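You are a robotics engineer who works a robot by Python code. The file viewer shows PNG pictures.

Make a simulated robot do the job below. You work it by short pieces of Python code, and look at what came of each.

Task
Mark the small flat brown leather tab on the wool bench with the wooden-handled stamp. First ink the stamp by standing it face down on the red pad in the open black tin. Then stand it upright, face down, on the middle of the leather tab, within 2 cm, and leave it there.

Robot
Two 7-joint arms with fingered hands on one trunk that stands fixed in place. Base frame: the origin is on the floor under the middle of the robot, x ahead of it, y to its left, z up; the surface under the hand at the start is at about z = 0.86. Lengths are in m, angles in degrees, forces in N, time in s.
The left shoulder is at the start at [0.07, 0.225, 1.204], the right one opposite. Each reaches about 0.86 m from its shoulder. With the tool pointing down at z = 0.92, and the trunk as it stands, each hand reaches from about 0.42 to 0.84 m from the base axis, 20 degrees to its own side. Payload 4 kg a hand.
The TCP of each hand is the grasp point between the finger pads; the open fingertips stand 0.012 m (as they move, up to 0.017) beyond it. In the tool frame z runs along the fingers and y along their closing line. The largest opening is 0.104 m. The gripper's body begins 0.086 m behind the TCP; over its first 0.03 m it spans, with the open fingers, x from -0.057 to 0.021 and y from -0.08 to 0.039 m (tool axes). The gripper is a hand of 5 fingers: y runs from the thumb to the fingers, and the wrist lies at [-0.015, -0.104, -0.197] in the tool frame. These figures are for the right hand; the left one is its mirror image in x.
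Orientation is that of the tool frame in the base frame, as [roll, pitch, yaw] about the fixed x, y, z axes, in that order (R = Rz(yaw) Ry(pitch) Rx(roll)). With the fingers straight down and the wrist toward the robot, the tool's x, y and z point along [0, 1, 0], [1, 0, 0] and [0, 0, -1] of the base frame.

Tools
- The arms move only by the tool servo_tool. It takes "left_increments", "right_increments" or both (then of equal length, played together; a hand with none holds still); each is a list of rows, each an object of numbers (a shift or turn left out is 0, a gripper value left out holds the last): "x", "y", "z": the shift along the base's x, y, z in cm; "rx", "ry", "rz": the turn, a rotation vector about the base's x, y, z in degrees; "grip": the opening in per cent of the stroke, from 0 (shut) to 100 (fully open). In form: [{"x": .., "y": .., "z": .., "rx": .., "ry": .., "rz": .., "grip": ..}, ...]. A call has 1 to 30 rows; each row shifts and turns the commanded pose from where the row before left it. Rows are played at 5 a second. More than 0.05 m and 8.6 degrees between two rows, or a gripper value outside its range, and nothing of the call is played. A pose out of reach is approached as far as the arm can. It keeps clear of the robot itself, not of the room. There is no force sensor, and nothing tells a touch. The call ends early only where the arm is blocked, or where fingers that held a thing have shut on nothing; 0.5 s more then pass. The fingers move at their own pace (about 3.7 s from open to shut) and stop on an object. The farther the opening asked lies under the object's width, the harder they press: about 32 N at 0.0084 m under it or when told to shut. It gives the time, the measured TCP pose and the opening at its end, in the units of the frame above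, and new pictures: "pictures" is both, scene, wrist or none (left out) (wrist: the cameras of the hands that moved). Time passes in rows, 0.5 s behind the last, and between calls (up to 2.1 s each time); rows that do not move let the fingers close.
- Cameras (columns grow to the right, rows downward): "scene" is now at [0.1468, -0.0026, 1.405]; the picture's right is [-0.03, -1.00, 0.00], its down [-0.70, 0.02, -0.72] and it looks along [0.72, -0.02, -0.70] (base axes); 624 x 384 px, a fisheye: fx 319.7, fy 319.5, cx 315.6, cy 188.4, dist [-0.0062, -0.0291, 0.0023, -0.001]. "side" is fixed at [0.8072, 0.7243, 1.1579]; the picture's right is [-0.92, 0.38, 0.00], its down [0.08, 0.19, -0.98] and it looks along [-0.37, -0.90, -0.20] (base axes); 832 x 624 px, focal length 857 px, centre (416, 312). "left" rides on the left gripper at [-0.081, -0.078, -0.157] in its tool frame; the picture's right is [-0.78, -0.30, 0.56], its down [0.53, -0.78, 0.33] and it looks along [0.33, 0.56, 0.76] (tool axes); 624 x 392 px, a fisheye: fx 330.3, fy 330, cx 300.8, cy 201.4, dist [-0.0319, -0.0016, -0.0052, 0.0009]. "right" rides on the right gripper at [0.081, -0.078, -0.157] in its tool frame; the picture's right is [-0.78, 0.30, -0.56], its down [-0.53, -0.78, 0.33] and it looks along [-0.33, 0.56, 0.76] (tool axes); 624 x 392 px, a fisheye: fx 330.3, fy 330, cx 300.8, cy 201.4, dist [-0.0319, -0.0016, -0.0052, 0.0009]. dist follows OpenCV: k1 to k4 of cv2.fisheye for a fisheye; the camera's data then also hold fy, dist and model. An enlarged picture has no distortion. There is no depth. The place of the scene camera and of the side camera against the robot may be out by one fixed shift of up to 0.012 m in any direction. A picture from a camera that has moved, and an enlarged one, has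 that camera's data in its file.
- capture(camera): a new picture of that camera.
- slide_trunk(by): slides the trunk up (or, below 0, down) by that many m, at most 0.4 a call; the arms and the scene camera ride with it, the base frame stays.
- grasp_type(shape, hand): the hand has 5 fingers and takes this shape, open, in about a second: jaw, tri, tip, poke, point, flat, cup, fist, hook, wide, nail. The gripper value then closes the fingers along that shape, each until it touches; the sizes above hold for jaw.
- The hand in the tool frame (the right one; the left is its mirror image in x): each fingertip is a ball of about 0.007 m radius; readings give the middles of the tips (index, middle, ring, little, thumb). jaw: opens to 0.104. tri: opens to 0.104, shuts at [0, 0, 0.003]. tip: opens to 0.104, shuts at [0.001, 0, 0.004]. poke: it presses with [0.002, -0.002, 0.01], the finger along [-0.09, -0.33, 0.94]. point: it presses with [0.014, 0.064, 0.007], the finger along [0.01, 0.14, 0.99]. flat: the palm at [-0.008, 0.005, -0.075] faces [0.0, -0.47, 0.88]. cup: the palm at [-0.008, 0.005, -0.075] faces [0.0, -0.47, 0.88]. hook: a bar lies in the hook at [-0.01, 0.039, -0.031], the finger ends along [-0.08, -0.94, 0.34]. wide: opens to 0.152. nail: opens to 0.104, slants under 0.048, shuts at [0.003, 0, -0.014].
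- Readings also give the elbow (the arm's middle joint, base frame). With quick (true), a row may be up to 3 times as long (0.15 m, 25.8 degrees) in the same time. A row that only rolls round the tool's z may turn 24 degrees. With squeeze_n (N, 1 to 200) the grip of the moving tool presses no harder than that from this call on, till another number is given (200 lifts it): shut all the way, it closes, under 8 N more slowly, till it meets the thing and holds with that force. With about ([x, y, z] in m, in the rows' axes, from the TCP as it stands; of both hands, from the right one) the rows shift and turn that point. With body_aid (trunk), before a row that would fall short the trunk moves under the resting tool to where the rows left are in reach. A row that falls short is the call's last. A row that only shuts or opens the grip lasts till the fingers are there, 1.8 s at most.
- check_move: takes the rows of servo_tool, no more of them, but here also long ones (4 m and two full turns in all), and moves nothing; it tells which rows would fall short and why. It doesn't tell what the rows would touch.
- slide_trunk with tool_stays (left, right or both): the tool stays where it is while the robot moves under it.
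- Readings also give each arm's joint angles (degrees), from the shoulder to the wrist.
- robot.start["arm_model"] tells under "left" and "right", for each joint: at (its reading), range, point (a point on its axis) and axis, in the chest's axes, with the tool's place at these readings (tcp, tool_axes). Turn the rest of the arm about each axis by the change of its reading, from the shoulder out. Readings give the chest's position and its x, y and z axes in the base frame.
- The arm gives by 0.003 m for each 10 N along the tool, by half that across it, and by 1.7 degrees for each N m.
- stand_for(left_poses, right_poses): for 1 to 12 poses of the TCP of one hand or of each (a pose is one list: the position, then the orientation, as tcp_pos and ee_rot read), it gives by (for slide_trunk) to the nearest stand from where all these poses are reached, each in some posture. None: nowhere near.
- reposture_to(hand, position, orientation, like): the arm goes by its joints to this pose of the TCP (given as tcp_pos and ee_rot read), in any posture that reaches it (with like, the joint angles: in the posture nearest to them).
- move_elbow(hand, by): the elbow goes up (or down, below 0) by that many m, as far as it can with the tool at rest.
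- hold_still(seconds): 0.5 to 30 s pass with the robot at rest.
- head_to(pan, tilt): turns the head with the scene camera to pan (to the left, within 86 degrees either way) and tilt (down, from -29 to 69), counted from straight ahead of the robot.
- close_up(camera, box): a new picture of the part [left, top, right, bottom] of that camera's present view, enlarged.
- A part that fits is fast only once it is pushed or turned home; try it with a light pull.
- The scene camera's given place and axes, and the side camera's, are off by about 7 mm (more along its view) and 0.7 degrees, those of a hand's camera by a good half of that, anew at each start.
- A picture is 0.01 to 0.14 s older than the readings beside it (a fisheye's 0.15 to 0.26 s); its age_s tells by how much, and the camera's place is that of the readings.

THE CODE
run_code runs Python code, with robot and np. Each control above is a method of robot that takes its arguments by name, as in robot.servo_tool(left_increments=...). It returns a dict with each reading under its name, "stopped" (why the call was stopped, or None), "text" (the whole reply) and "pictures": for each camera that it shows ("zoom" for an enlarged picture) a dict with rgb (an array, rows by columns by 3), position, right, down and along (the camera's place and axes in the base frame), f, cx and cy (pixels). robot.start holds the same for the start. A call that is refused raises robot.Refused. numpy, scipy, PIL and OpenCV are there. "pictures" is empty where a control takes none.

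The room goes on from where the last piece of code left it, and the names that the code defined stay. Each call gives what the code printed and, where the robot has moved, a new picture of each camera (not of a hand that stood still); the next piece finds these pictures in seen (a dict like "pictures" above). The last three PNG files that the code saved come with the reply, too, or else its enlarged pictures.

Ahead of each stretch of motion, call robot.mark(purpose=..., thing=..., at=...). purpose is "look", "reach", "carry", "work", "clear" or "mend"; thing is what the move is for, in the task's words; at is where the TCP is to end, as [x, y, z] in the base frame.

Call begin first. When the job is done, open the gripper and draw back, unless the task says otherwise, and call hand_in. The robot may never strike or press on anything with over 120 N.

Request:
begin()

```text
The code runs in /workdir/runs/start0.
t: 0.0
left_tcp_pos: [0.534, 0.2949, 1.1411]
left_ee_rot: [180.0, 0.0, 89.9]
left_width: 0.104
left_shape: jaw
left_fingertips: [[-0.0058, 0.0576, 0.003], [0.0101, 0.0596, 0.0042], [0.0278, 0.0604, 0.0003], [0.0429, 0.0578, -0.0196], [0.0005, -0.0593, 0.0025]]
left_joint angles: [61.4, 46.7, -23.3, 111.5, 55.1, -109.8, 33.5]
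left_elbow: [0.2834, 0.4578, 1.1056]
right_tcp_pos: [0.5704, -0.2192, 1.11]
right_ee_rot: [-180.0, -0.1, 90.1]
right_width: 0.1039
right_shape: jaw
right_fingertips: [[0.0065, 0.058, 0.003], [-0.0107, 0.0588, 0.0039], [-0.0278, 0.0589, -0.0002], [-0.0427, 0.057, -0.0193], [-0.0005, -0.0594, 0.0023]]
right_joint angles: [69.4, 42.4, -42.7, 108.1, 52.9, -101.6, 44.4]
right_elbow: [0.3106, -0.4378, 1.128]
trunk travel left (down, up): [-0.699, 0.241]
chest position: [0.0005, -0.0, 1.2035]
chest axes: [[1.0, 0.0, -0.0002], [0.0, 1.0, 0.0], [0.0002, 0.0, 1.0]]
head pan, tilt: [-1.5, 44.1]
at 0 s; pictures: scene, right, left, side
```

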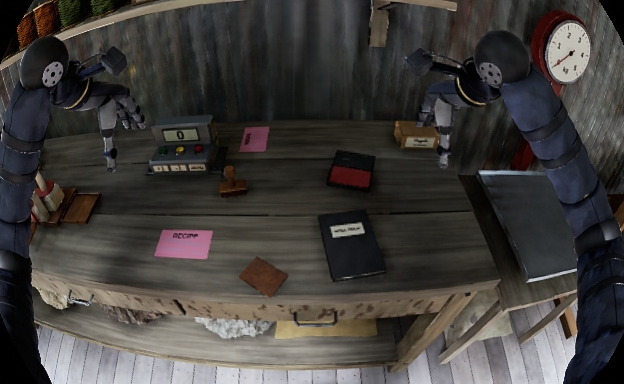

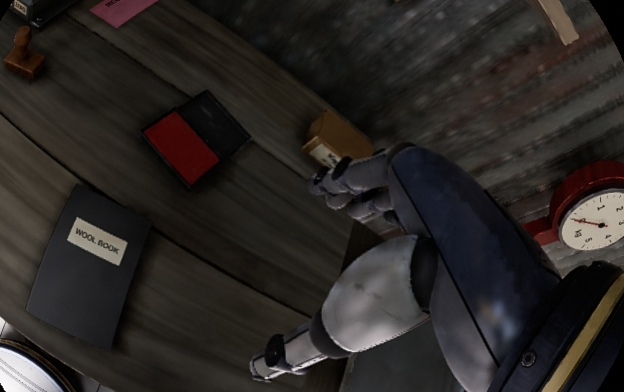

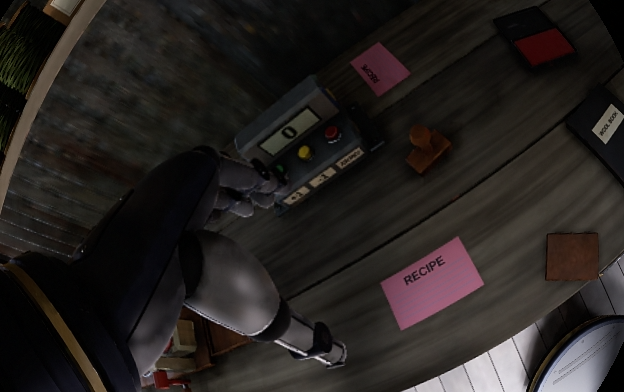

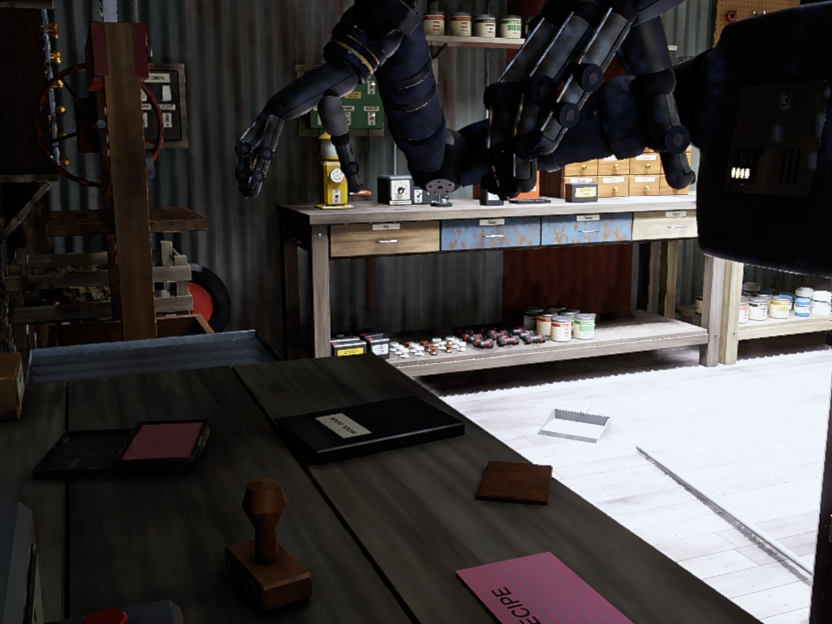

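```python
import numpy as np, cv2
from PIL import Image
S=robot.start
print(S.keys())
for k,p in S['pictures'].items():
    print(k,{a:(b if a!='rgb' else b.shape) for a,b in p.items()})
print(S['arm_model'])
z1=robot.close_up(camera='scene',box=[200,150,270,210])['pictures']['zoom']
z2=robot.close_up(camera='side',box=[190,465,350,624])['pictures']['zoom']
z3=robot.close_up(camera='left',box=[390,110,470,185])['pictures']['zoom']
for z in (z1,z2,z3): print({a:(b if a!='rgb' else b.shape) for a,b in z.items()})
def br(im,g=0.55): return (255*(im/255.)**g).astype(np.uint8)
for i,z in enumerate((z1,z2,z3)): Image.fromarray(br(z['rgb'])).save(f'z{i}.png')
```

```text
dict_keys(['stopped', 'text', 't', 'left_tcp_pos', 'left_ee_rot', 'left_width', 'left_shape', 'left_fingertips', 'left_joint angles', 'left_elbow', 'right_tcp_pos', 'right_ee_rot', 'right_width', 'right_shape', 'right_fingertips', 'right_joint angles', 'right_elbow', 'trunk travel left (down, up)', 'chest position', 'chest axes', 'head pan, tilt', 'pictures', 'arm_model'])
scene {'position': array([ 0.1468, -0.0026,  1.405 ]), 'right': array([-0.0269, -0.9996,  0.    ]), 'down': array([-0.6959,  0.0187, -0.7179]), 'along': array([ 0.7177, -0.0193, -0.6961]), 'f': 319.7, 'cx': 315.6, 'cy': 188.4, 'fy': 319.5, 'dist': array([-0.0062, -0.0291,  0.0023, -0.001 ]), 'model': 'fisheye', 'age_s': 0.215, 'rgb': (384, 624, 3)}
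right {'position': array([ 0.4917, -0.1371,  1.2669]), 'right': array([ 0.2975, -0.7746,  0.5581]), 'down': array([-0.7759, -0.5368, -0.3315]), 'along': array([ 0.5564, -0.3343, -0.7607]), 'f': 330.3, 'cx': 300.8, 'cy': 201.4, 'fy': 330.0, 'dist': array([-0.0319, -0.0016, -0.0052,  0.0009]), 'model': 'fisheye', 'age_s': 0.189, 'rgb': (392, 624, 3)}
left {'position': array([0.4561, 0.214 , 1.2987]), 'right': array([-0.2964, -0.7761, -0.5566]), 'down': array([-0.7779,  0.5343, -0.3307]), 'along': array([ 0.5541,  0.335 , -0.7621]), 'f': 330.3, 'cx': 300.8, 'cy': 201.4, 'fy': 330.0, 'dist': array([-0.0319, -0.0016, -0.0052,  0.0009]), 'model': 'fisheye', 'age_s': 0.255, 'rgb': (392, 624, 3)}
side {'position': array([0.8072, 0.7243, 1.1579]), 'right': array([-0.9242,  0.382 ,  0.    ]), 'down': array([ 0.0779,  0.1885, -0.979 ]), 'along': array([-0.374 , -0.9048, -0.2039]), 'f': 857.2, 'cx': 416.0, 'cy': 312.0, 'age_s': 0.031, 'rgb': (624, 832, 3)}
{'left': {'at': [61.42, 46.7, -23.28, 111.52, 55.13, -109.83, 33.52], 'range': [[-66.0, 170.0], [-23.0, 147.0], [-147.0, 147.0], [2.0, 144.0], [-164.0, 164.0], [-115.0, 115.0], [-172.0, 172.0]], 'point': [[0.0698, 0.155, 0.0001], [0.0698, 0.225, 0.0001], [0.1294, 0.297, -0.0324], [0.2824, 0.4597, -0.0947], [0.3406, 0.4198, -0.0222], [0.4297, 0.3103, 0.1343], [0.4628, 0.3104, 0.0904]], 'axis': [[0.0, -1.0, 0.0], [0.4782, 0.0, 0.8783], [-0.6023, -0.7278, 0.3279], [0.3981, -0.6299, -0.6668], [-0.4227, 0.5192, -0.7428], [-0.4403, -0.8341, -0.3323], [-0.6018, -0.0005, 0.7987]], 'slides': [False, False, False, False, False, False, False], 'tcp': [0.5341, 0.2954, -0.0629], 'tool_axes': [[-0.0009, 1.0, 0.0], [1.0, 0.0009, -0.0001], [-0.0001, 0.0, -1.0]]}, 'right': {'at': [69.38, 42.37, -42.7, 108.12, 52.94, -101.6, 44.39], 'range': [[-66.0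, 170.0], [-23.0, 147.0], [-147.0, 147.0], [2.0, 144.0], [-164.0, 164.0], [-115.0, 115.0], [-172.0, 172.0]], 'point': [[0.0698, -0.155, 0.0001], [0.0698, -0.225, 0.0001], [0.1382, -0.2917, -0.0257], [0.3117, -0.4374, -0.0752], [0.3725, -0.3791, -0.0192], [0.4647, -0.2345, 0.1035], [0.4978, -0.2345, 0.0596]], 'axis': [[0.0, -1.0, 0.0], [-0.352, 0.0, -0.936], [0.6916, -0.6739, -0.2601], [-0.2249, -0.543, 0.809], [0.4373, 0.6857, 0.5818], [0.5594, -0.714, 0.4211], [0.6018, 0.0005, -0.7986]], 'slides': [False, False, False, False, False, False, False], 'tcp': [0.5691, -0.2194, -0.0938], 'tool_axes': [[-0.0009, 1.0, -0.0001], [1.0, 0.0009, 0.0], [0.0, -0.0001, -1.0]]}}
{'position': array([ 0.1468, -0.0026,  1.405 ]), 'right': array([-0.0269, -0.9996,  0.    ]), 'down': array([-0.6959,  0.0187, -0.7179]), 'along': array([ 0.7177, -0.0193, -0.6961]), 'f': 2327.8, 'cx': 922.3, 'cy': 376.3, 'age_s': 0.215, 'rgb': (624, 624, 3)}
{'position': array([0.8072, 0.7243, 1.1579]), 'right': array([-0.9242,  0.382 ,  0.    ]), 'down': array([ 0.0779,  0.1885, -0.979 ]), 'along': array([-0.374 , -0.9048, -0.2039]), 'f': 3364.2, 'cx': 989.0, 'cy': -600.5, 'age_s': 0.031, 'rgb': (624, 832, 3)}
{'position': array([0.4561, 0.214 , 1.2987]), 'right': array([-0.2964, -0.7761, -0.5566]), 'down': array([-0.7779,  0.5343, -0.3307]), 'along': array([ 0.5541,  0.335 , -0.7621]), 'f': 2012.5, 'cx': -559.4, 'cy': 682.7, 'age_s': 0.255, 'rgb': (624, 624, 3)}
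at 0 s; pictures: z0.png, z1.png, z2.png
```

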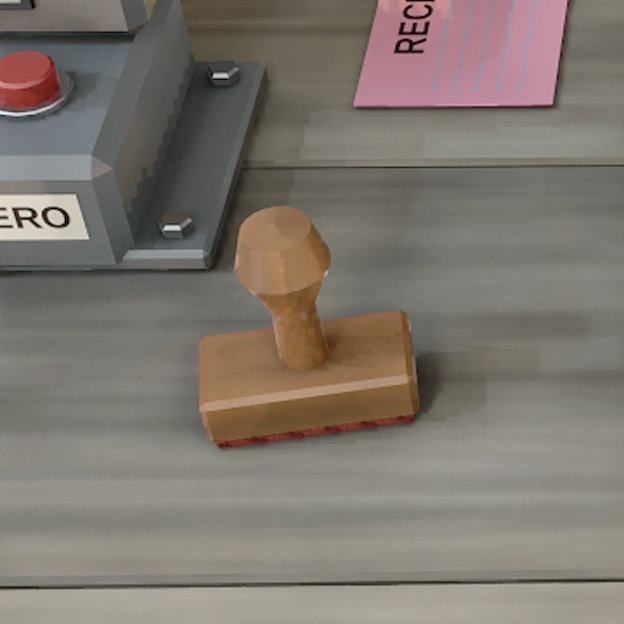

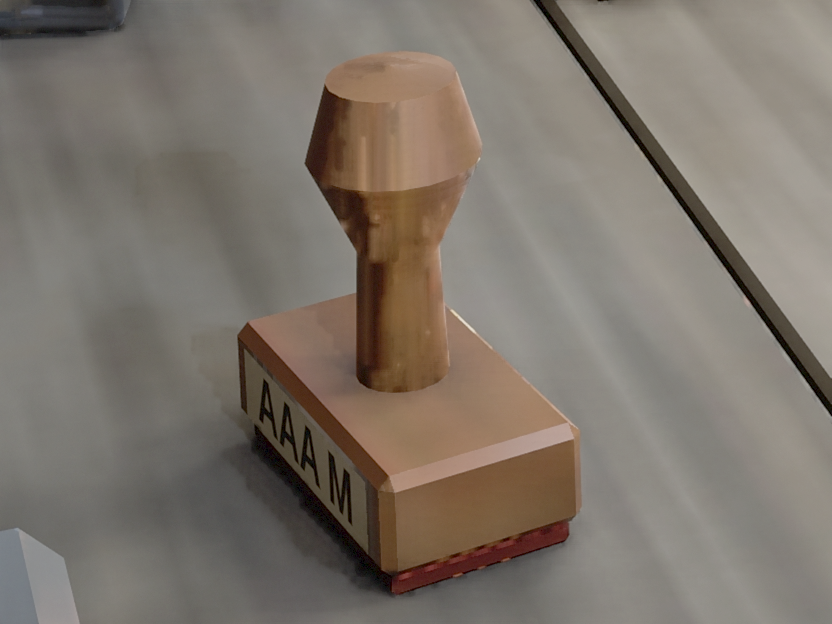

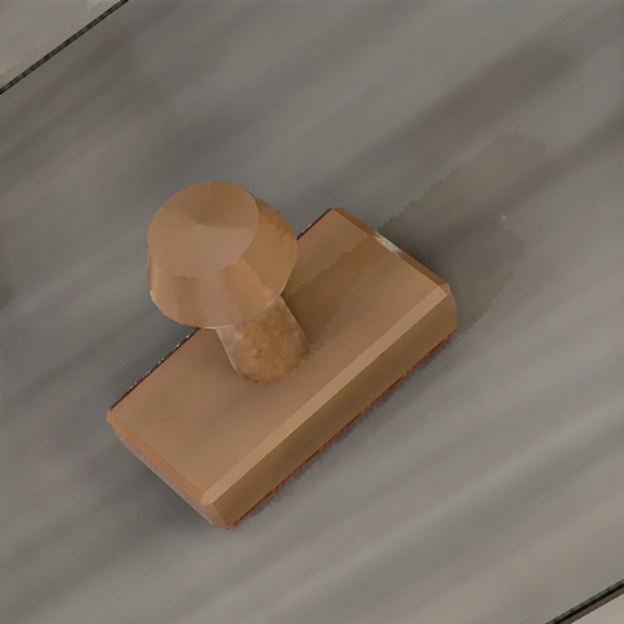

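```python
z4=robot.close_up(camera='right',box=[0,15,70,90])['pictures']['zoom']
p1=robot.close_up(camera='scene',box=[315,140,385,200])['pictures']['zoom']
p2=robot.close_up(camera='side',box=[20,380,220,520])['pictures']['zoom']
p3=robot.close_up(camera='right',box=[130,80,260,200])['pictures']['zoom']
p4=robot.close_up(camera='left',box=[485,0,585,85])['pictures']['zoom']
Image.fromarray(br(np.hstack([z4['rgb'],p1['rgb']]))).save('a0.png')
Image.fromarray(br(p2['rgb'])).save('a1.png')
Image.fromarray(br(np.hstack([p3['rgb'],p4['rgb']]))).save('a2.png')
for z in (z4,p1,p2,p3,p4): print(z['rgb'].shape)
```

```text
(624, 624, 3)
(624, 624, 3)
(624, 832, 3)
(624, 624, 3)
(624, 624, 3)
at 0 s; pictures: a0.png, a1.png, a2.png
```

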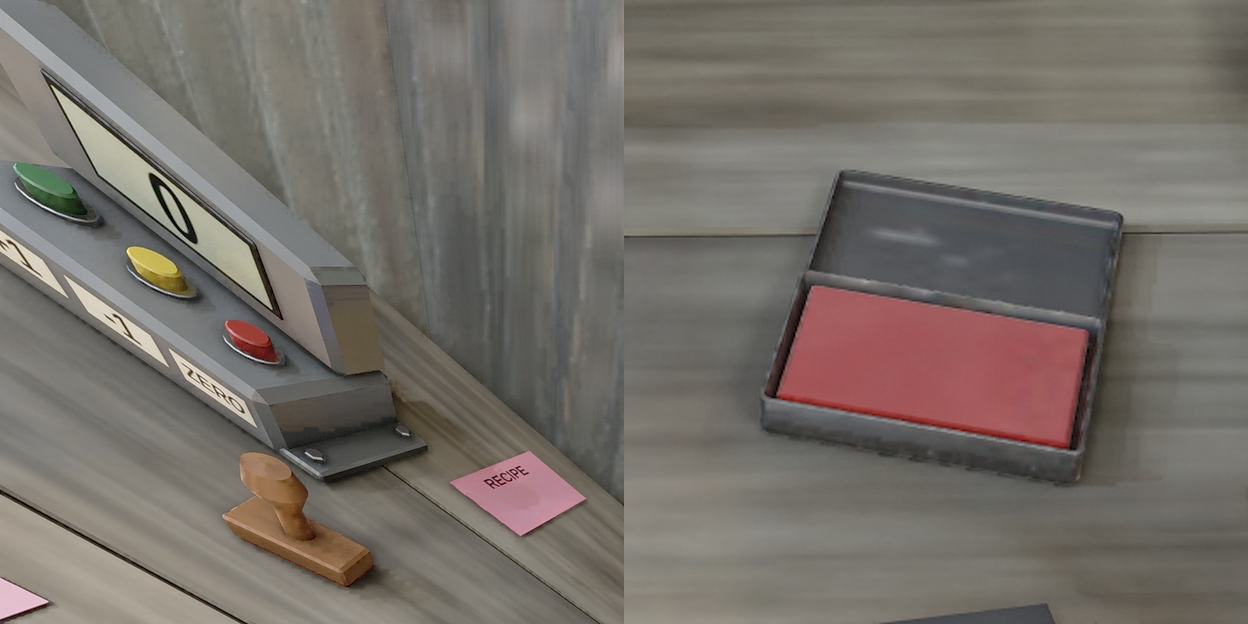

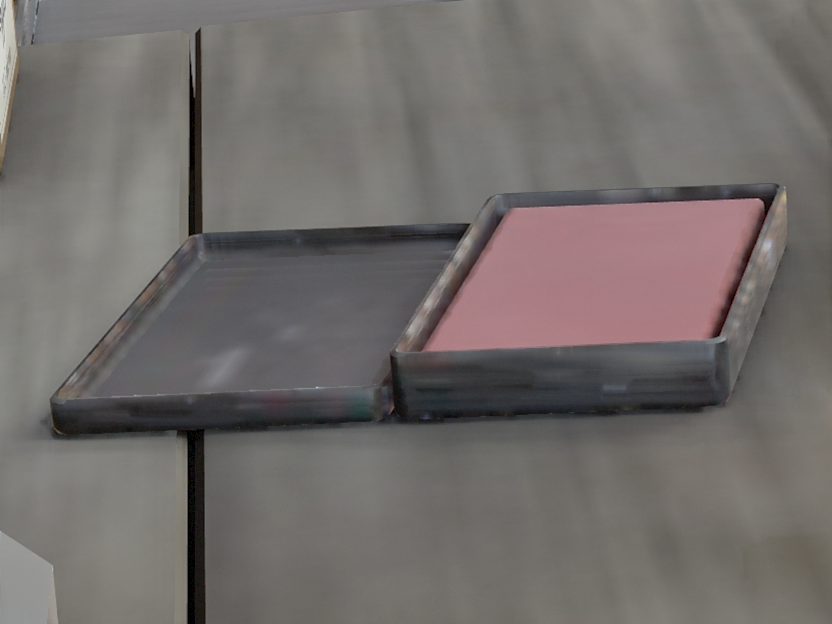

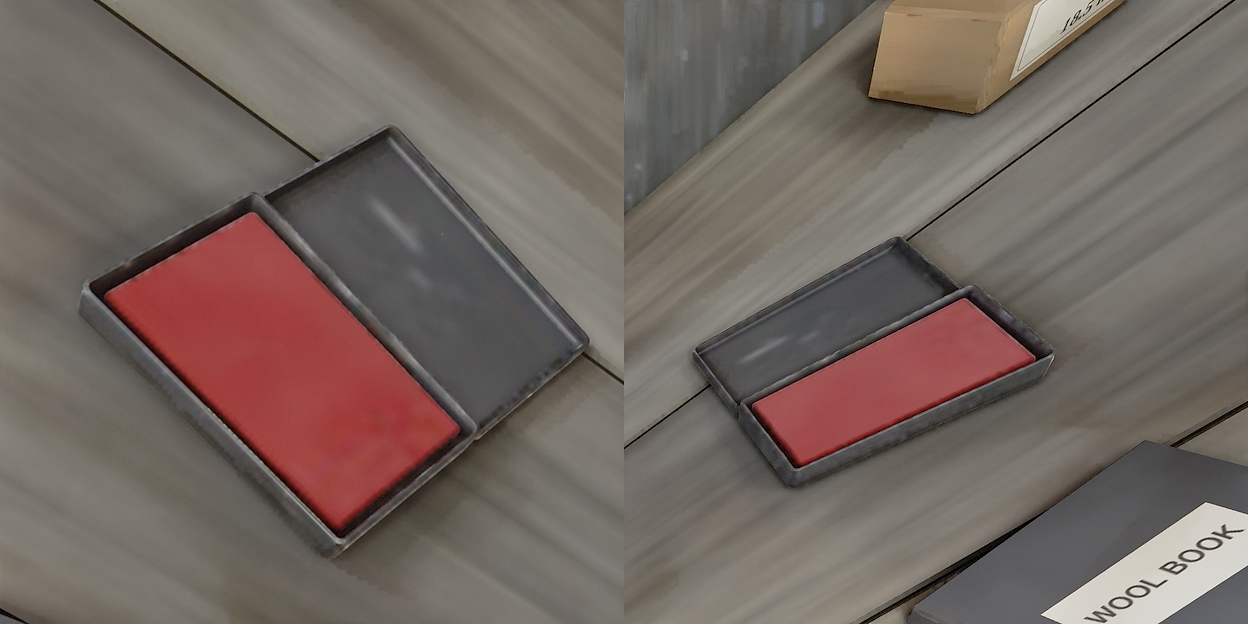

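```python
t1=robot.close_up(camera='scene',box=[230,245,298,305])['pictures']['zoom']
t2=robot.close_up(camera='side',box=[445,430,585,535])['pictures']['zoom']
t3=robot.close_up(camera='left',box=[535,220,610,292])['pictures']['zoom']
Image.fromarray(br(t1['rgb'])).save('a0.png')
Image.fromarray(br(t2['rgb'])).save('a1.png')
Image.fromarray(br(t3['rgb'])).save('a2.png')
def ray(c,u,v):
    if c.get('model')=='fisheye':
        K=np.array([[c['f'],0,c['cx']],[0,c['fy'],c['cy']],[0,0,1.]])
        x,y=cv2.fisheye.undistortPoints(np.array([[[u,v]]],float),K,np.array(c['dist'],float))[0,0]
    else:
        x,y=(u-c['cx'])/c['f'],(v-c['cy'])/c['f']
    d=x*np.array(c['right'])+y*np.array(c['down'])+np.array(c['along'])
    return np.array(c['position']),d/np.linalg.norm(d)
def tri(obs):
    A=np.zeros((3,3));b=np.zeros(3);rs=[ray(*o) for o in obs]
    for o,d in rs:
        M=np.eye(3)-np.outer(d,d);A+=M;b+=M@o
    p=np.linalg.solve(A,b)
    return p.round(4),[round(float(np.linalg.norm(np.cross(p-o,d))),4) for o,d in rs]
def onz(c,u,v,z):
    o,d=ray(c,u,v);return (o+d*(z-o[2])/d[2]).round(4)
print('top',tri([(z1,276,228),(z2,391,76),(z3,204,229),(z4,264,465)]))
print('neck base',tri([(z1,303,354),(z2,403,371),(z3,268,343),(z4,297,529)]))
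print('rubber near-left',tri([(z1,218,447),(z2,568,539)]))
print('pad')
print(tri([(p1,812-624,286),(p3,253,211),(p4,752-624,405)]))
print(tri([(p1,1089-624,331),(p2,512,208),(p3,461,431),(p4,965-624,298)]))
print(tri([(p1,1070-624,444),(p2,763,199),(p3,338,530),(p4,1035-624,357)]))
print(tri([(p1,778-624,394),(p3,105,293),(p4,797-624,466)]))
```

```text
top (array([0.702 , 0.185 , 0.9339]), [0.0023, 0.009, 0.005, 0.0033])
neck base (array([0.7026, 0.1859, 0.8801]), [0.0014, 0.0095, 0.007, 0.0032])
rubber near-left (array([0.6791, 0.216 , 0.856 ]), [0.0055, 0.0055])
pad
(array([ 0.7894, -0.0705,  0.8662]), [0.004, 0.0012, 0.0029])
(array([ 0.7551, -0.1647,  0.8693]), [0.0025, 0.0115, 0.0068, 0.0073])
(array([ 0.697 , -0.1487,  0.8692]), [0.0019, 0.012, 0.0055, 0.0079])
(array([ 0.7301, -0.054 ,  0.8669]), [0.0025, 0.0011, 0.0028])
at 0 s; pictures: a0.png, a1.png, a2.png
```

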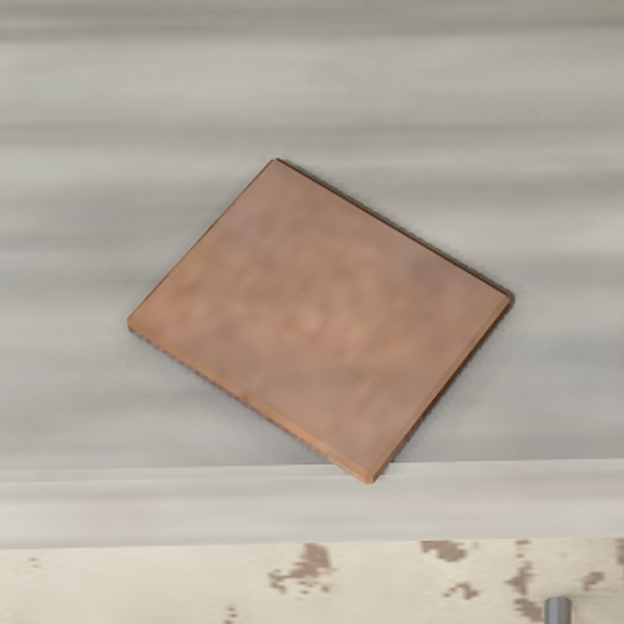

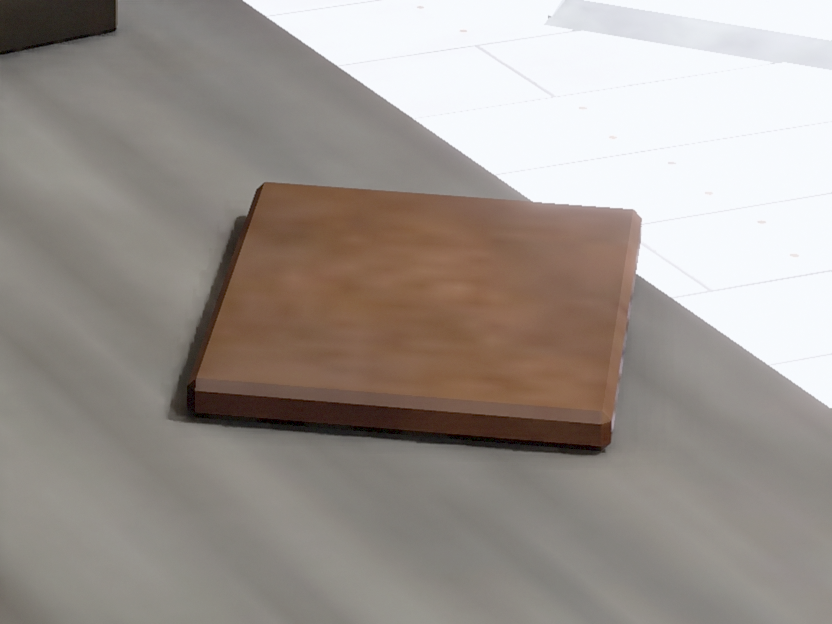

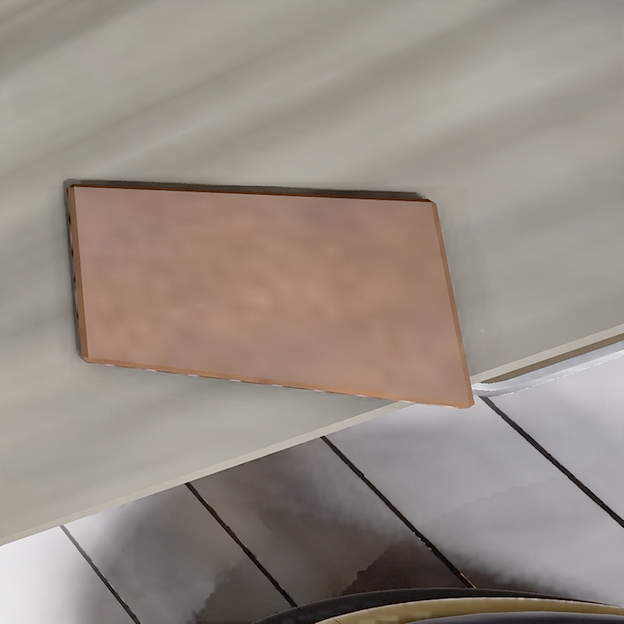

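```python
c1=robot.close_up(camera='scene',box=[148,212,218,275])['pictures']['zoom']
c2=robot.close_up(camera='side',box=[440,500,640,624])['pictures']['zoom']
c3=robot.close_up(camera='left',box=[372,225,495,340])['pictures']['zoom']
b1=robot.close_up(camera='scene',box=[310,200,395,290])['pictures']['zoom']
b2=robot.close_up(camera='side',box=[265,360,475,500])['pictures']['zoom']
b3=robot.close_up(camera='right',box=[20,175,160,355])['pictures']['zoom']
Image.fromarray(br(np.hstack([c1['rgb'],c3['rgb']]))).save('a0.png')
Image.fromarray(br(np.hstack([b1['rgb'],b3['rgb']]))).save('a1.png')
Image.fromarray(br(np.vstack([c2['rgb'],b2['rgb']]))).save('a2.png')
```

```text
at 0 s; pictures: a0.png, a1.png, a2.png
```

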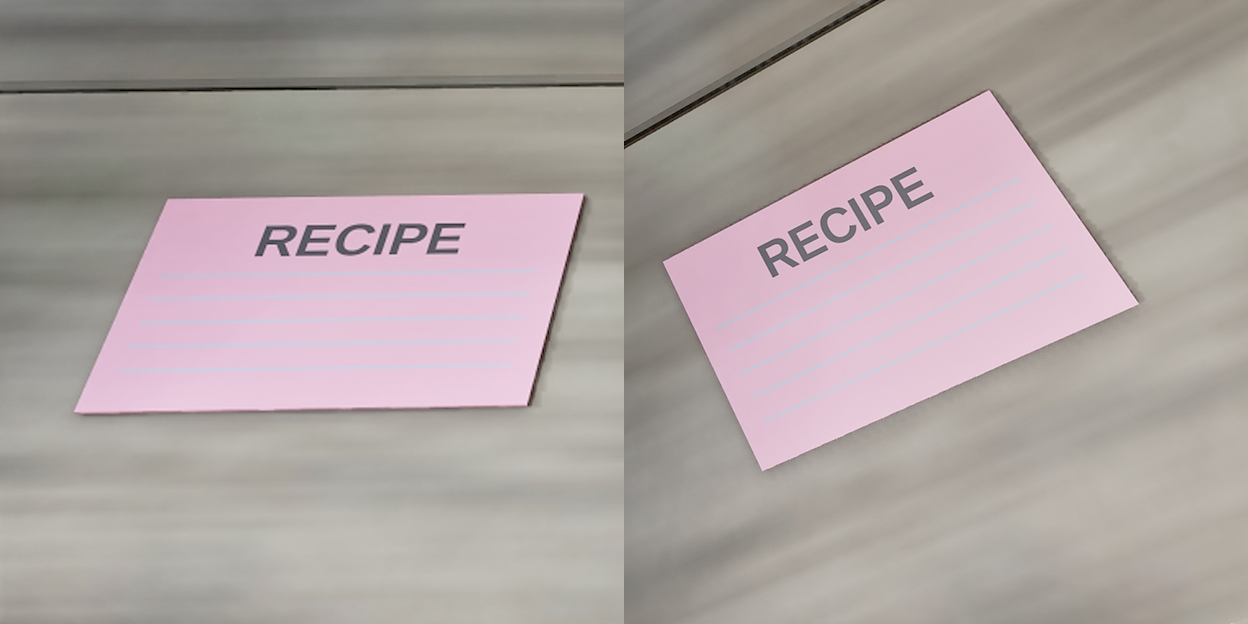

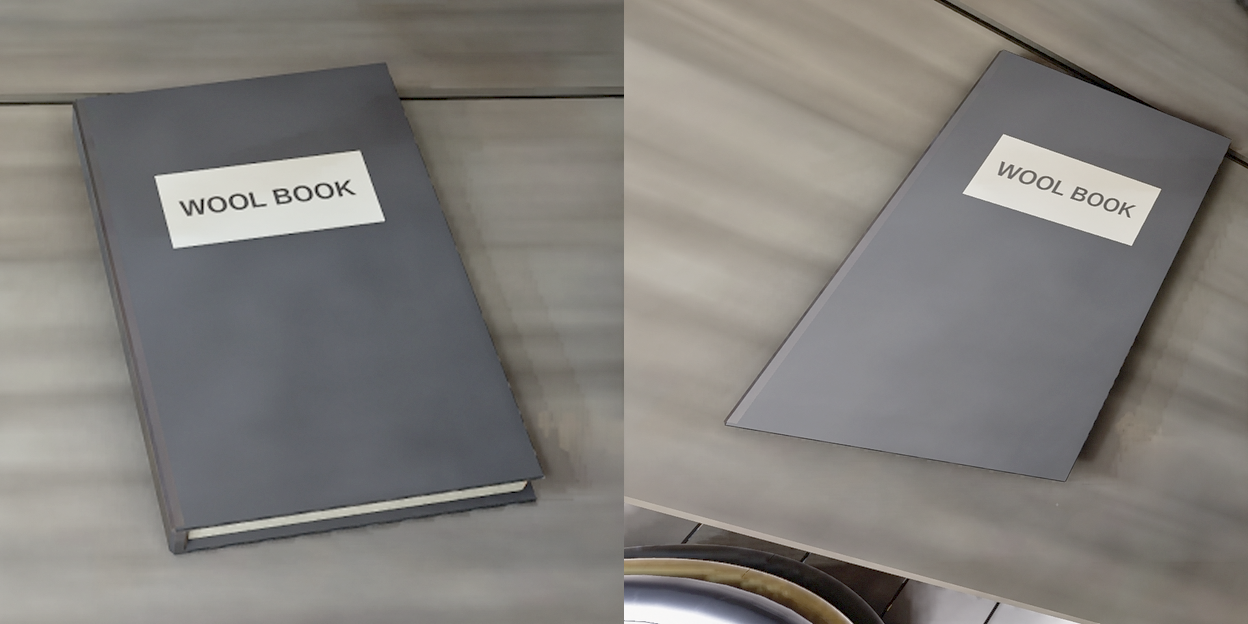

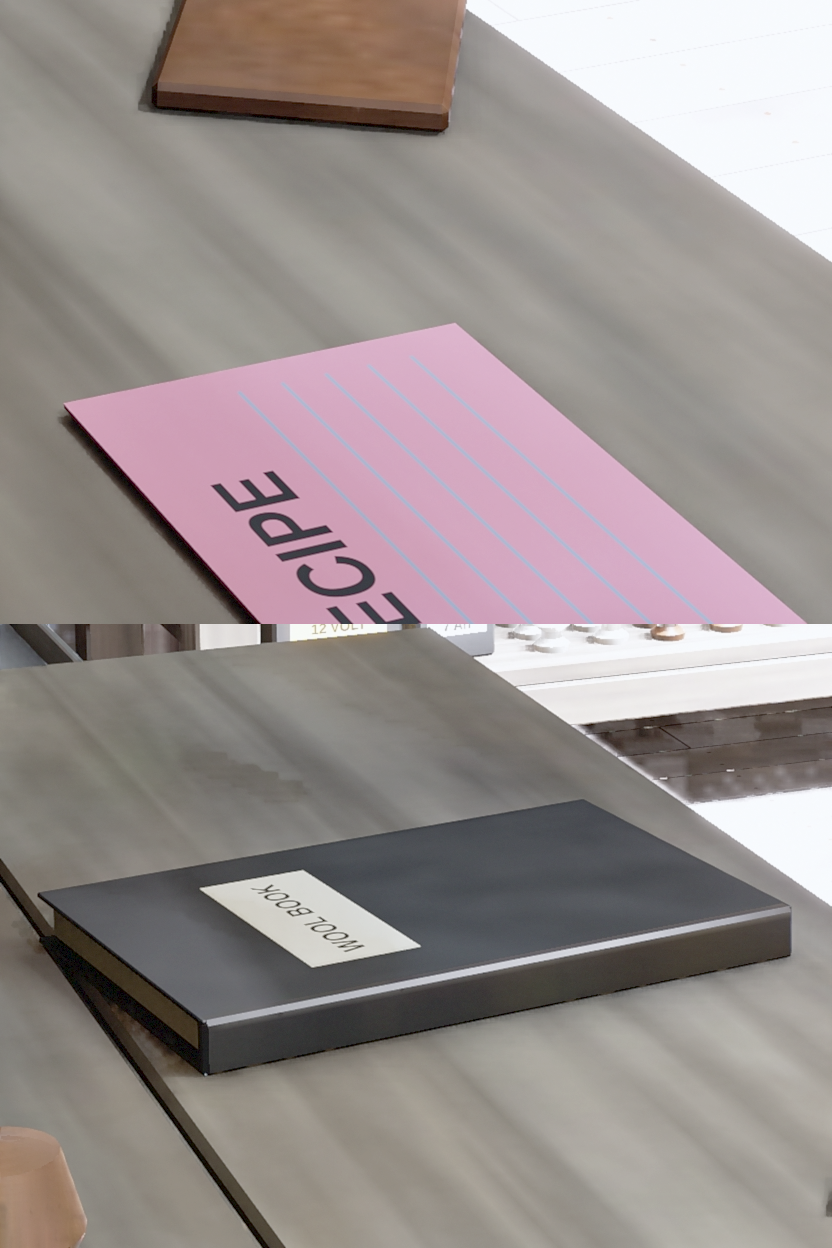

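```python
h1=robot.close_up(camera='side',box=[215,80,385,215])['pictures']['zoom']
h2=robot.close_up(camera='side',box=[465,40,715,215])['pictures']['zoom']
h3=robot.close_up(camera='scene',box=[80,95,160,180])['pictures']['zoom']
h4=robot.close_up(camera='scene',box=[400,95,480,180])['pictures']['zoom']
from scipy.spatial.transform import Rotation as Rot
def proj(c,p):
    d=np.array(p)-np.array(c['position']);x,y,z=d@np.array(c['right']),d@np.array(c['down']),d@np.array(c['along'])
    if c.get('model')=='fisheye':
        r=np.hypot(x,y);th=np.arctan2(r,z);k=c['dist'];td=th*(1+k[0]*th**2+k[1]*th**4+k[2]*th**6+k[3]*th**8)
        return np.array([c['cx']+c['f']*td*x/r,c['cy']+c['fy']*td*y/r])
    return np.array([c['cx']+c['f']*x/z,c['cy']+c['f']*y/z])
def tips(S,h):
    R=Rot.from_euler('xyz',S[h+'_ee_rot'],degrees=True).as_matrix()
    return np.array(S[h+'_tcp_pos'])+np.array(S[h+'_fingertips'])@R.T
def draw(c,pts,rad=0.007,g=0.5):
    im=br(c['rgb'],g).copy()
    for p in pts:
        u=proj(c,p);z=(np.array(p)-c['position'])@c['along']
        if np.abs(u).max()<3000:
            cv2.circle(im,(int(round(u[0])),int(round(u[1]))),max(1,int(abs(c['f']*rad/z))),(0,255,0),1)
            cv2.circle(im,(int(round(u[0])),int(round(u[1]))),2,(255,0,0),-1)
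    return im
TL,TR=tips(S,'left'),tips(S,'right')
Image.fromarray(draw(h1,TR)).save('a0.png')
Image.fromarray(draw(h2,TL)).save('a1.png')
Image.fromarray(np.hstack([draw(h3,TL),draw(h4,TR)])).save('a2.png')
for c,T in ((h1,TR),(h2,TL),(h3,TL),(h4,TR)): print([proj(c,p).round(0).tolist() for p in T])
```

```text
[[127.0, 470.0], [110.0, 470.0], [95.0, 449.0], [88.0, 367.0], [599.0, 455.0]]
[[34.0, 452.0], [66.0, 464.0], [113.0, 443.0], [178.0, 313.0], [630.0, 441.0]]
[[515.0, 285.0], [473.0, 285.0], [417.0, 275.0], [341.0, 228.0], [326.0, 499.0]]
[[163.0, 225.0], [221.0, 226.0], [285.0, 212.0], [361.0, 154.0], [330.0, 483.0]]
at 0 s; pictures: a0.png, a1.png, a2.png
```

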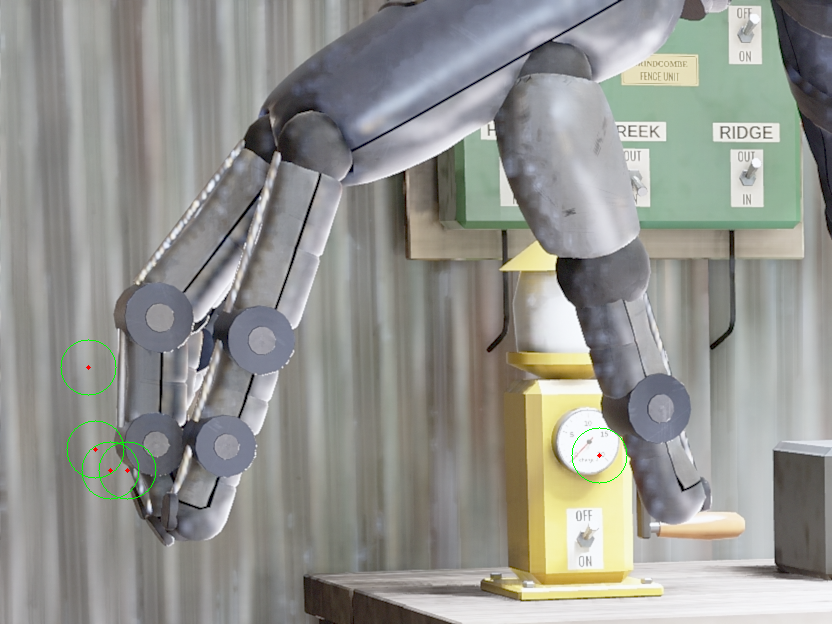

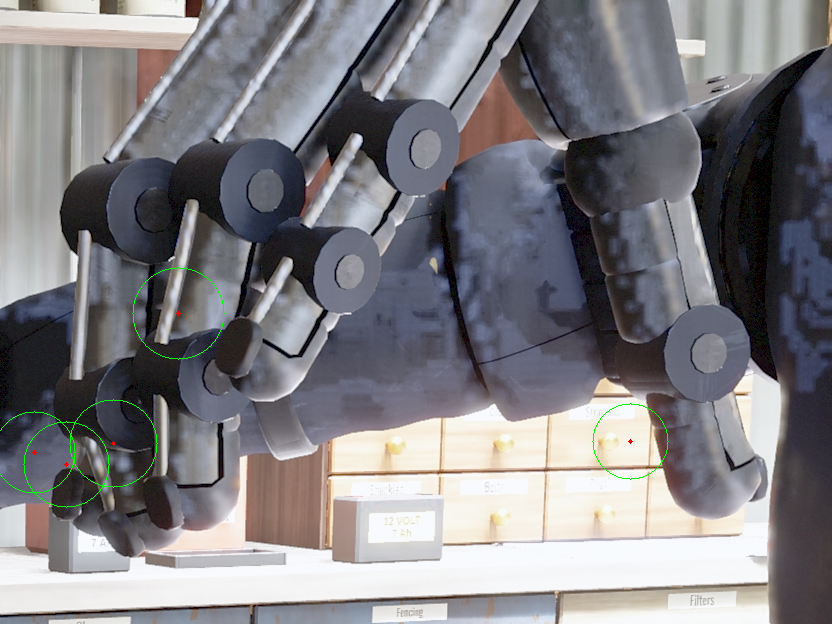

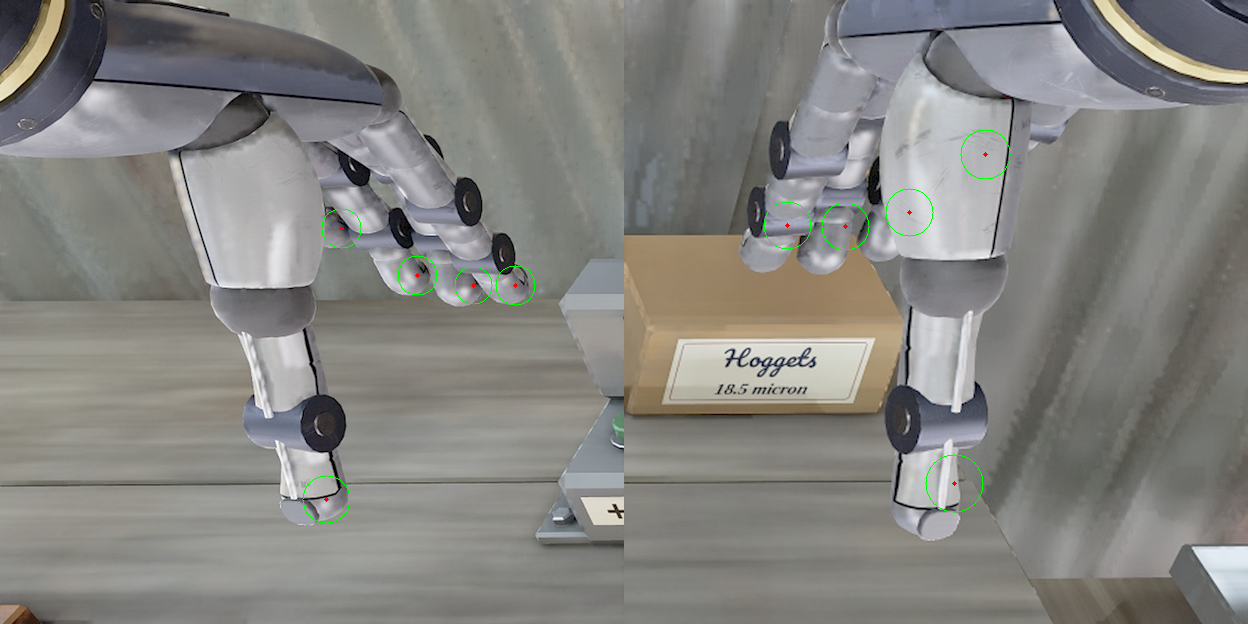

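```python
h5=robot.close_up(camera='left',box=[205,135,305,235])['pictures']['zoom']
h6=robot.close_up(camera='left',box=[275,300,365,390])['pictures']['zoom']
h7=robot.close_up(camera='right',box=[295,140,395,240])['pictures']['zoom']
h8=robot.close_up(camera='right',box=[235,305,320,390])['pictures']['zoom']
Image.fromarray(np.hstack([draw(h5,TL),draw(h6,TL)])).save('a0.png')
Image.fromarray(np.hstack([draw(h7,TR),draw(h8,TR)])).save('a1.png')
for c,T in ((h5,TL),(h6,TL),(h7,TR),(h8,TR)): print([proj(c,p).round(0).tolist() for p in T])
```

```text
[[519.0, 308.0], [416.0, 374.0], [283.0, 438.0], [70.0, 470.0], [849.0, 1428.0]]
[[121.0, -641.0], [29.0, -582.0], [-90.0, -525.0], [-280.0, -496.0], [416.0, 360.0]]
[[123.0, 273.0], [232.0, 353.0], [362.0, 419.0], [571.0, 449.0], [-201.0, 1402.0]]
[[546.0, -707.0], [649.0, -632.0], [770.0, -570.0], [965.0, -542.0], [243.0, 349.0]]
at 0 s; pictures: a0.png, a1.png
```

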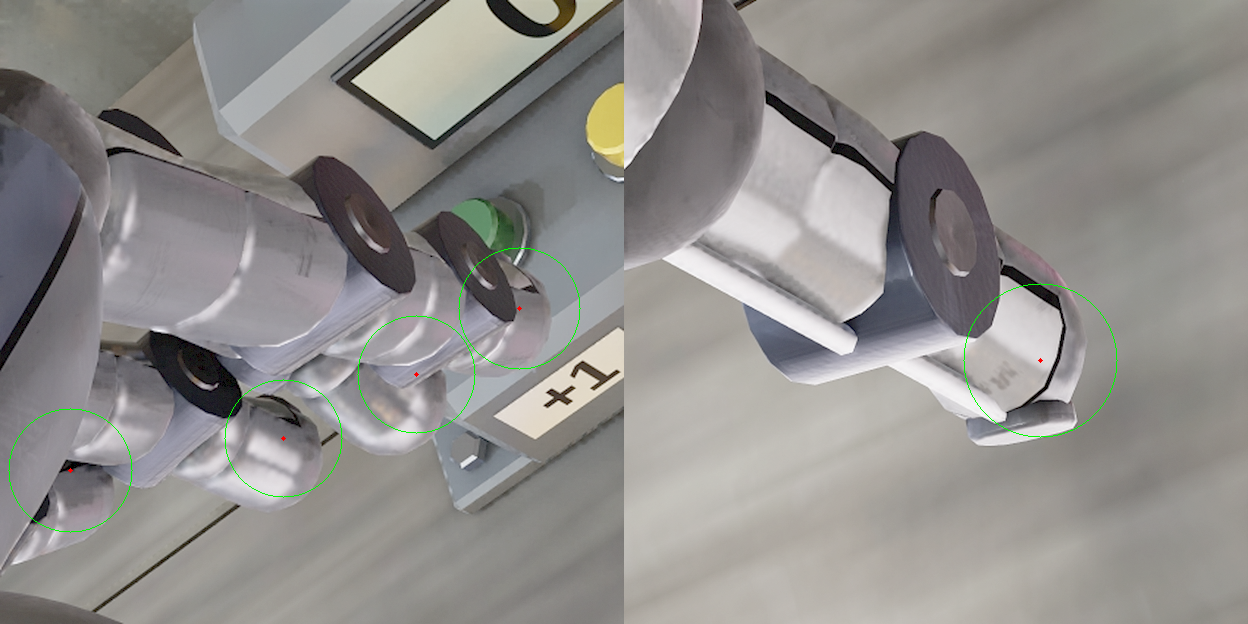

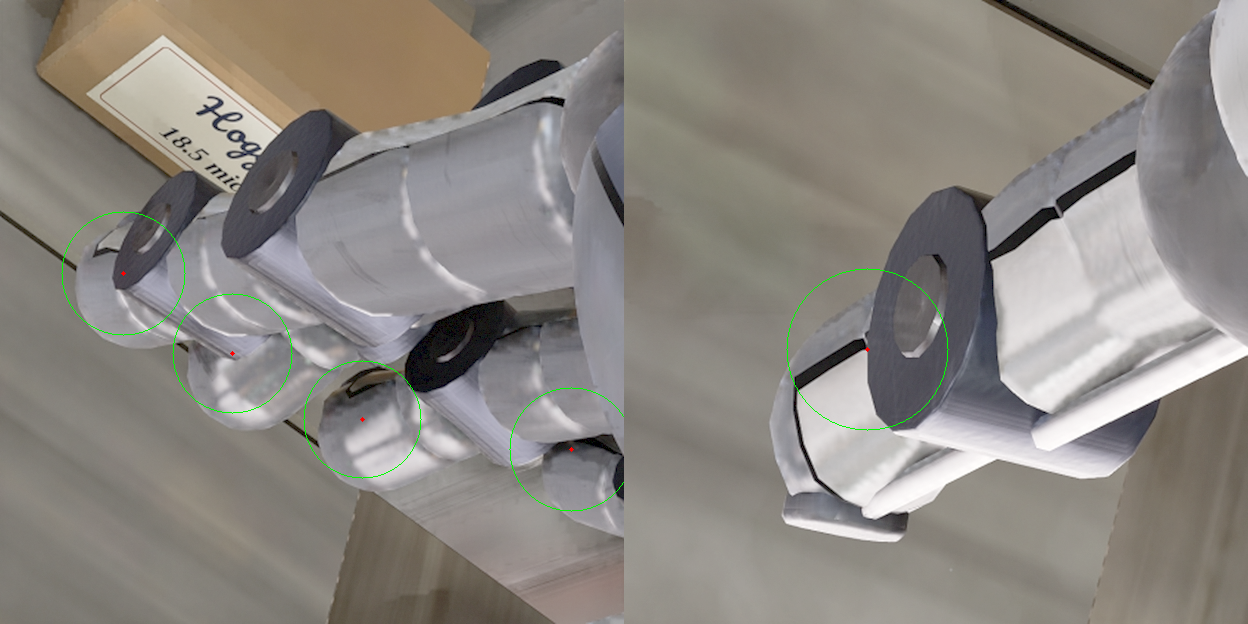

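```python
from scipy.optimize import least_squares
cams=['scene','side','left','right']
# observation: (camname, picture, u, v)
P={
'top':[('scene',z1,276,228),('side',z2,391,76),('left',z3,204,229),('right',z4,264,465)],
'neck':[('scene',z1,303,354),('side',z2,403,371),('left',z3,268,345)],
'rubNL':[('scene',z1,218,447),('side',z2,568,539)],
'bNL':[('scene',z1,205,403),('side',z2,567,423),('left',z3,201,497)],
'bFL':[('scene',z1,203,338),('side',z2,389,475),('left',z3,111,413)],
'bFR':[('scene',z1,402,311),('side',z2,249,322),('left',z3,333,210)],
'bNR':[('scene',z1,407,375),('left',z3,436,284)],
'padFL':[('scene',p1,812-624,286),('right',p3,253,211),('left',p4,752-624,405)],
'padFR':[('scene',p1,1089-624,331),('side',p2,512,208),('right',p3,461,431),('left',p4,965-624,298)],
'padNR':[('scene',p1,1070-624,442),('side',p2,761,199),('right',p3,338,528),('left',p4,1035-624,357)],
'padNL':[('scene',p1,778-624,393),('right',p3,106,292),('left',p4,797-624,465)],
'tabF':[('scene',t1,276,161),('side',t2,197,377),('left',t3,75,188)],
'tabR':[('scene',t1,508,297),('side',t2,265,183),('left',t3,432,203)],
'tabN':[('scene',t1,370,474),('side',t2,634,210),('left',t3,467,404)],
'tabL':[('scene',t1,131,318),('side',t2,604,410),('left',t3,88,357)],
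'cFL':[('scene',c1,168,199),('left',c3,663-624,262)],
'cFR':[('scene',c1,584,194),('left',c3,989-624,90),('side',c2,65,404)],
'cNR':[('scene',c1,527,405),('left',c3,1138-624,303),('side',c2,456,323)],
'cNL':[('scene',c1,75,412),('left',c3,762-624,471)],
'lFL':[('scene',b1,155,175),('right',b3,1003-624,135),('side',b2,311,967-624)],
'lFR':[('scene',b1,360,150),('right',b3,1161-624,188),('side',b2,200,888-624)],
'lNR':[('scene',b1,385,220),('right',b3,1132-624,246),('side',b2,303,870-624)],
'lNL':[('scene',b1,174,248),('right',b3,963-624,193),('side',b2,421,946-624)],
'bkFR':[('scene',b1,386,63),('right',b3,1231-624,139),('side',b2,39,893-624)],
'bkNR':[('scene',b1,543,476),('right',b3,1066-624,481),('side',b2,583,799-624)],
'c2NL':[('scene',z1,355,105),('right',z4,450,482)],
'c2NR':[('scene',z1,553,104),('right',z4,520,535)],
}
P['lFR'].append(('left',p4,1205-624,503))
K=[('left',h5,490,317,TL[0]),('left',h5,386,395,TL[1]),('left',h5,264,453,TL[2]),('left',h6,384,345,TL[4]),
('right',h7,137,287,TR[0]),('right',h7,247,371,TR[1]),('right',h7,377,434,TR[2]),('right',h8,226,425,TR[4]),
('side',h1,197,512,TR[0]),('side',h1,672,495,TR[4]),('side',h2,708,478,TL[4]),('side',h2,196,487,TL[2]),('side',h2,277,358,TL[3]),
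('scene',h3,513,285,TL[0]),('scene',h3,459,286,TL[1]),('scene',h3,411,276,TL[2]),('scene',h3,323,498,TL[4]),
('scene',h4,141,249,TR[0]),('scene',h4,198,250,TR[1]),('scene',h4,297,508,TR[4])]
def corr(c,q):
    A=np.array([c['right'],c['down'],c['along']],float).T
    A2=A@Rot.from_rotvec(q[3:]).as_matrix()
    d=dict(c);d['position']=np.array(c['position'])+A@q[:3];d['right'],d['down'],d['along']=A2.T
    return d
def fit():
    names=list(P)
    x0=np.concatenate([np.zeros(24)]+[tri([o[1:] for o in P[n]])[0] for n in names])
    def res(x):
        Q={c:x[6*i:6*i+6] for i,c in enumerate(cams)};r=[]
        for j,n in enumerate(names):
            p=x[24+3*j:27+3*j]
            for cn,c,u,v in P[n]:
                o,d=ray(corr(c,Q[cn]),u,v);r+=list(np.cross(p-o,d)/0.0005)
        for cn,c,u,v,p in K:
            o,d=ray(corr(c,Q[cn]),u,v);r+=list(np.cross(p-o,d)/0.0013)
        for cn in cams:
            s=(0.010,0.012) if cn in('scene','side') else (0.004,0.007)
            r+=list(Q[cn][:3]/s[0])+list(Q[cn][3:]/s[1])
        X={n:x[24+3*j:27+3*j] for j,n in enumerate(names)}
        for grp in (['cFL','cFR','cNR','cNL','c2NL','c2NR'],['tabF','tabR','tabN','tabL'],['lFL','lFR','lNR','lNL','bkFR','bkNR']):
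            zz=np.array([X[n][2] for n in grp]);r+=list((zz-zz.mean())/0.0005)
        return np.array(r)
    s=least_squares(res,x0,loss='soft_l1',x_scale=0.01)
    x=s.x;Q={c:x[6*i:6*i+6] for i,c in enumerate(cams)};X={n:x[24+3*j:27+3*j] for j,n in enumerate(names)}
    return Q,X,s
Q,X,s=fit()
print(s.cost,len(s.fun))
for c in cams: print(c,(Q[c][:3]*1000).round(1),np.degrees(Q[c][3:]).round(2))
for n in X: print(n,X[n].round(4),tri([(corr(c,Q[cn]),u,v) for cn,c,u,v in P[n]])[1])
for cn,c,u,v,p in K:
    o,d=ray(corr(c,Q[cn]),u,v);print(cn,round(np.linalg.norm(np.cross(p-o,d)),4),end='; ')
```

```text
25.449346671329515 337
scene [-0.2 -0.3 -4.1] [ 0.31  0.61 -0.55]
side [-5.3 -5.7  8.6] [ 0.31 -0.77  0.03]
left [ 2.8 -1.1 -5.9] [ 0.09 -0.07  0.16]
right [-1.5 -2.7  7.2] [-0.18  0.25 -0.15]
top [0.7047 0.1769 0.9363] [0.0003, 0.0002, 0.0003, 0.0003]
neck [0.7052 0.1772 0.8824] [0.0005, 0.0005, 0.0009]
rubNL [0.6838 0.2054 0.8608] [0.0001, 0.0001]
bNL [0.683  0.2056 0.8818] [0.0003, 0.0003, 0.0006]
bFL [0.714  0.2117 0.8819] [0.0003, 0.0006, 0.0003]
bFR [0.7265 0.1484 0.8817] [0.0001, 0.0001, 0.0002]
bNR [0.6962 0.1426 0.8812] [0.0002, 0.0002]
padFL [ 0.7856 -0.0759  0.8731] [0.0002, 0.0002, 0.0001]
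padFR [ 0.759  -0.1715  0.8736] [0.0001, 0.0002, 0.0003, 0.0002]
padNR [ 0.701  -0.1554  0.874 ] [0.001, 0.0004, 0.0007, 0.0001]
padNL [ 0.728  -0.0597  0.8732] [0.0005, 0.0003, 0.0003]
tabF [0.5077 0.0987 0.8661] [0.0001, 0.0002, 0.0001]
tabR [0.4649 0.0342 0.866 ] [0.0001, 0.0001, 0.0001]
tabN [0.4173 0.0664 0.866 ] [0.0002, 0.0002, 0.0002]
tabL [0.4604 0.1308 0.8663] [0.0001, 0.0002, 0.0001]
cFL [0.5776 0.3334 0.8625] [0.0001, 0.0001]
cFR [0.5777 0.2063 0.8624] [0.0, 0.0002, 0.0001]
cNR [0.5017 0.2064 0.8625] [0.0002, 0.0003, 0.0002]
cNL [0.5016 0.3334 0.8624] [0.0, 0.0]
lFL [ 0.5799 -0.0544  0.8746] [0.0003, 0.0004, 0.0002]
lFR [ 0.5897 -0.1235  0.8748] [0.0001, 0.0004, 0.0001, 0.0003]
lNR [ 0.56   -0.128   0.8747] [0.0003, 0.0003, 0.0001]
lNL [ 0.5502 -0.0585  0.8746] [0.0001, 0.0002, 0.0001]
bkFR [ 0.6296 -0.1377  0.8743] [0.0004, 0.0004, 0.0001]
bkNR [ 0.466  -0.1611  0.8744] [0.0003, 0.0003, 0.0001]
c2NL [0.8662 0.1872 0.8622] [0.0, 0.0]
c2NR [0.8659 0.1119 0.8624] [0.0002, 0.0002]
left 0.0013; left 0.0018; left 0.0007; left 0.0002; right 0.0006; right 0.0003; right 0.0006; right 0.0013; side 0.0002; side 0.0003; side 0.001; side 0.0008; side 0.0027; scene 0.0023; scene 0.0012; scene 0.0009; scene 0.0018; scene 0.0006; scene 0.0005; scene 0.0009;
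at 0 s; pictures: none, as the robot has not moved
```

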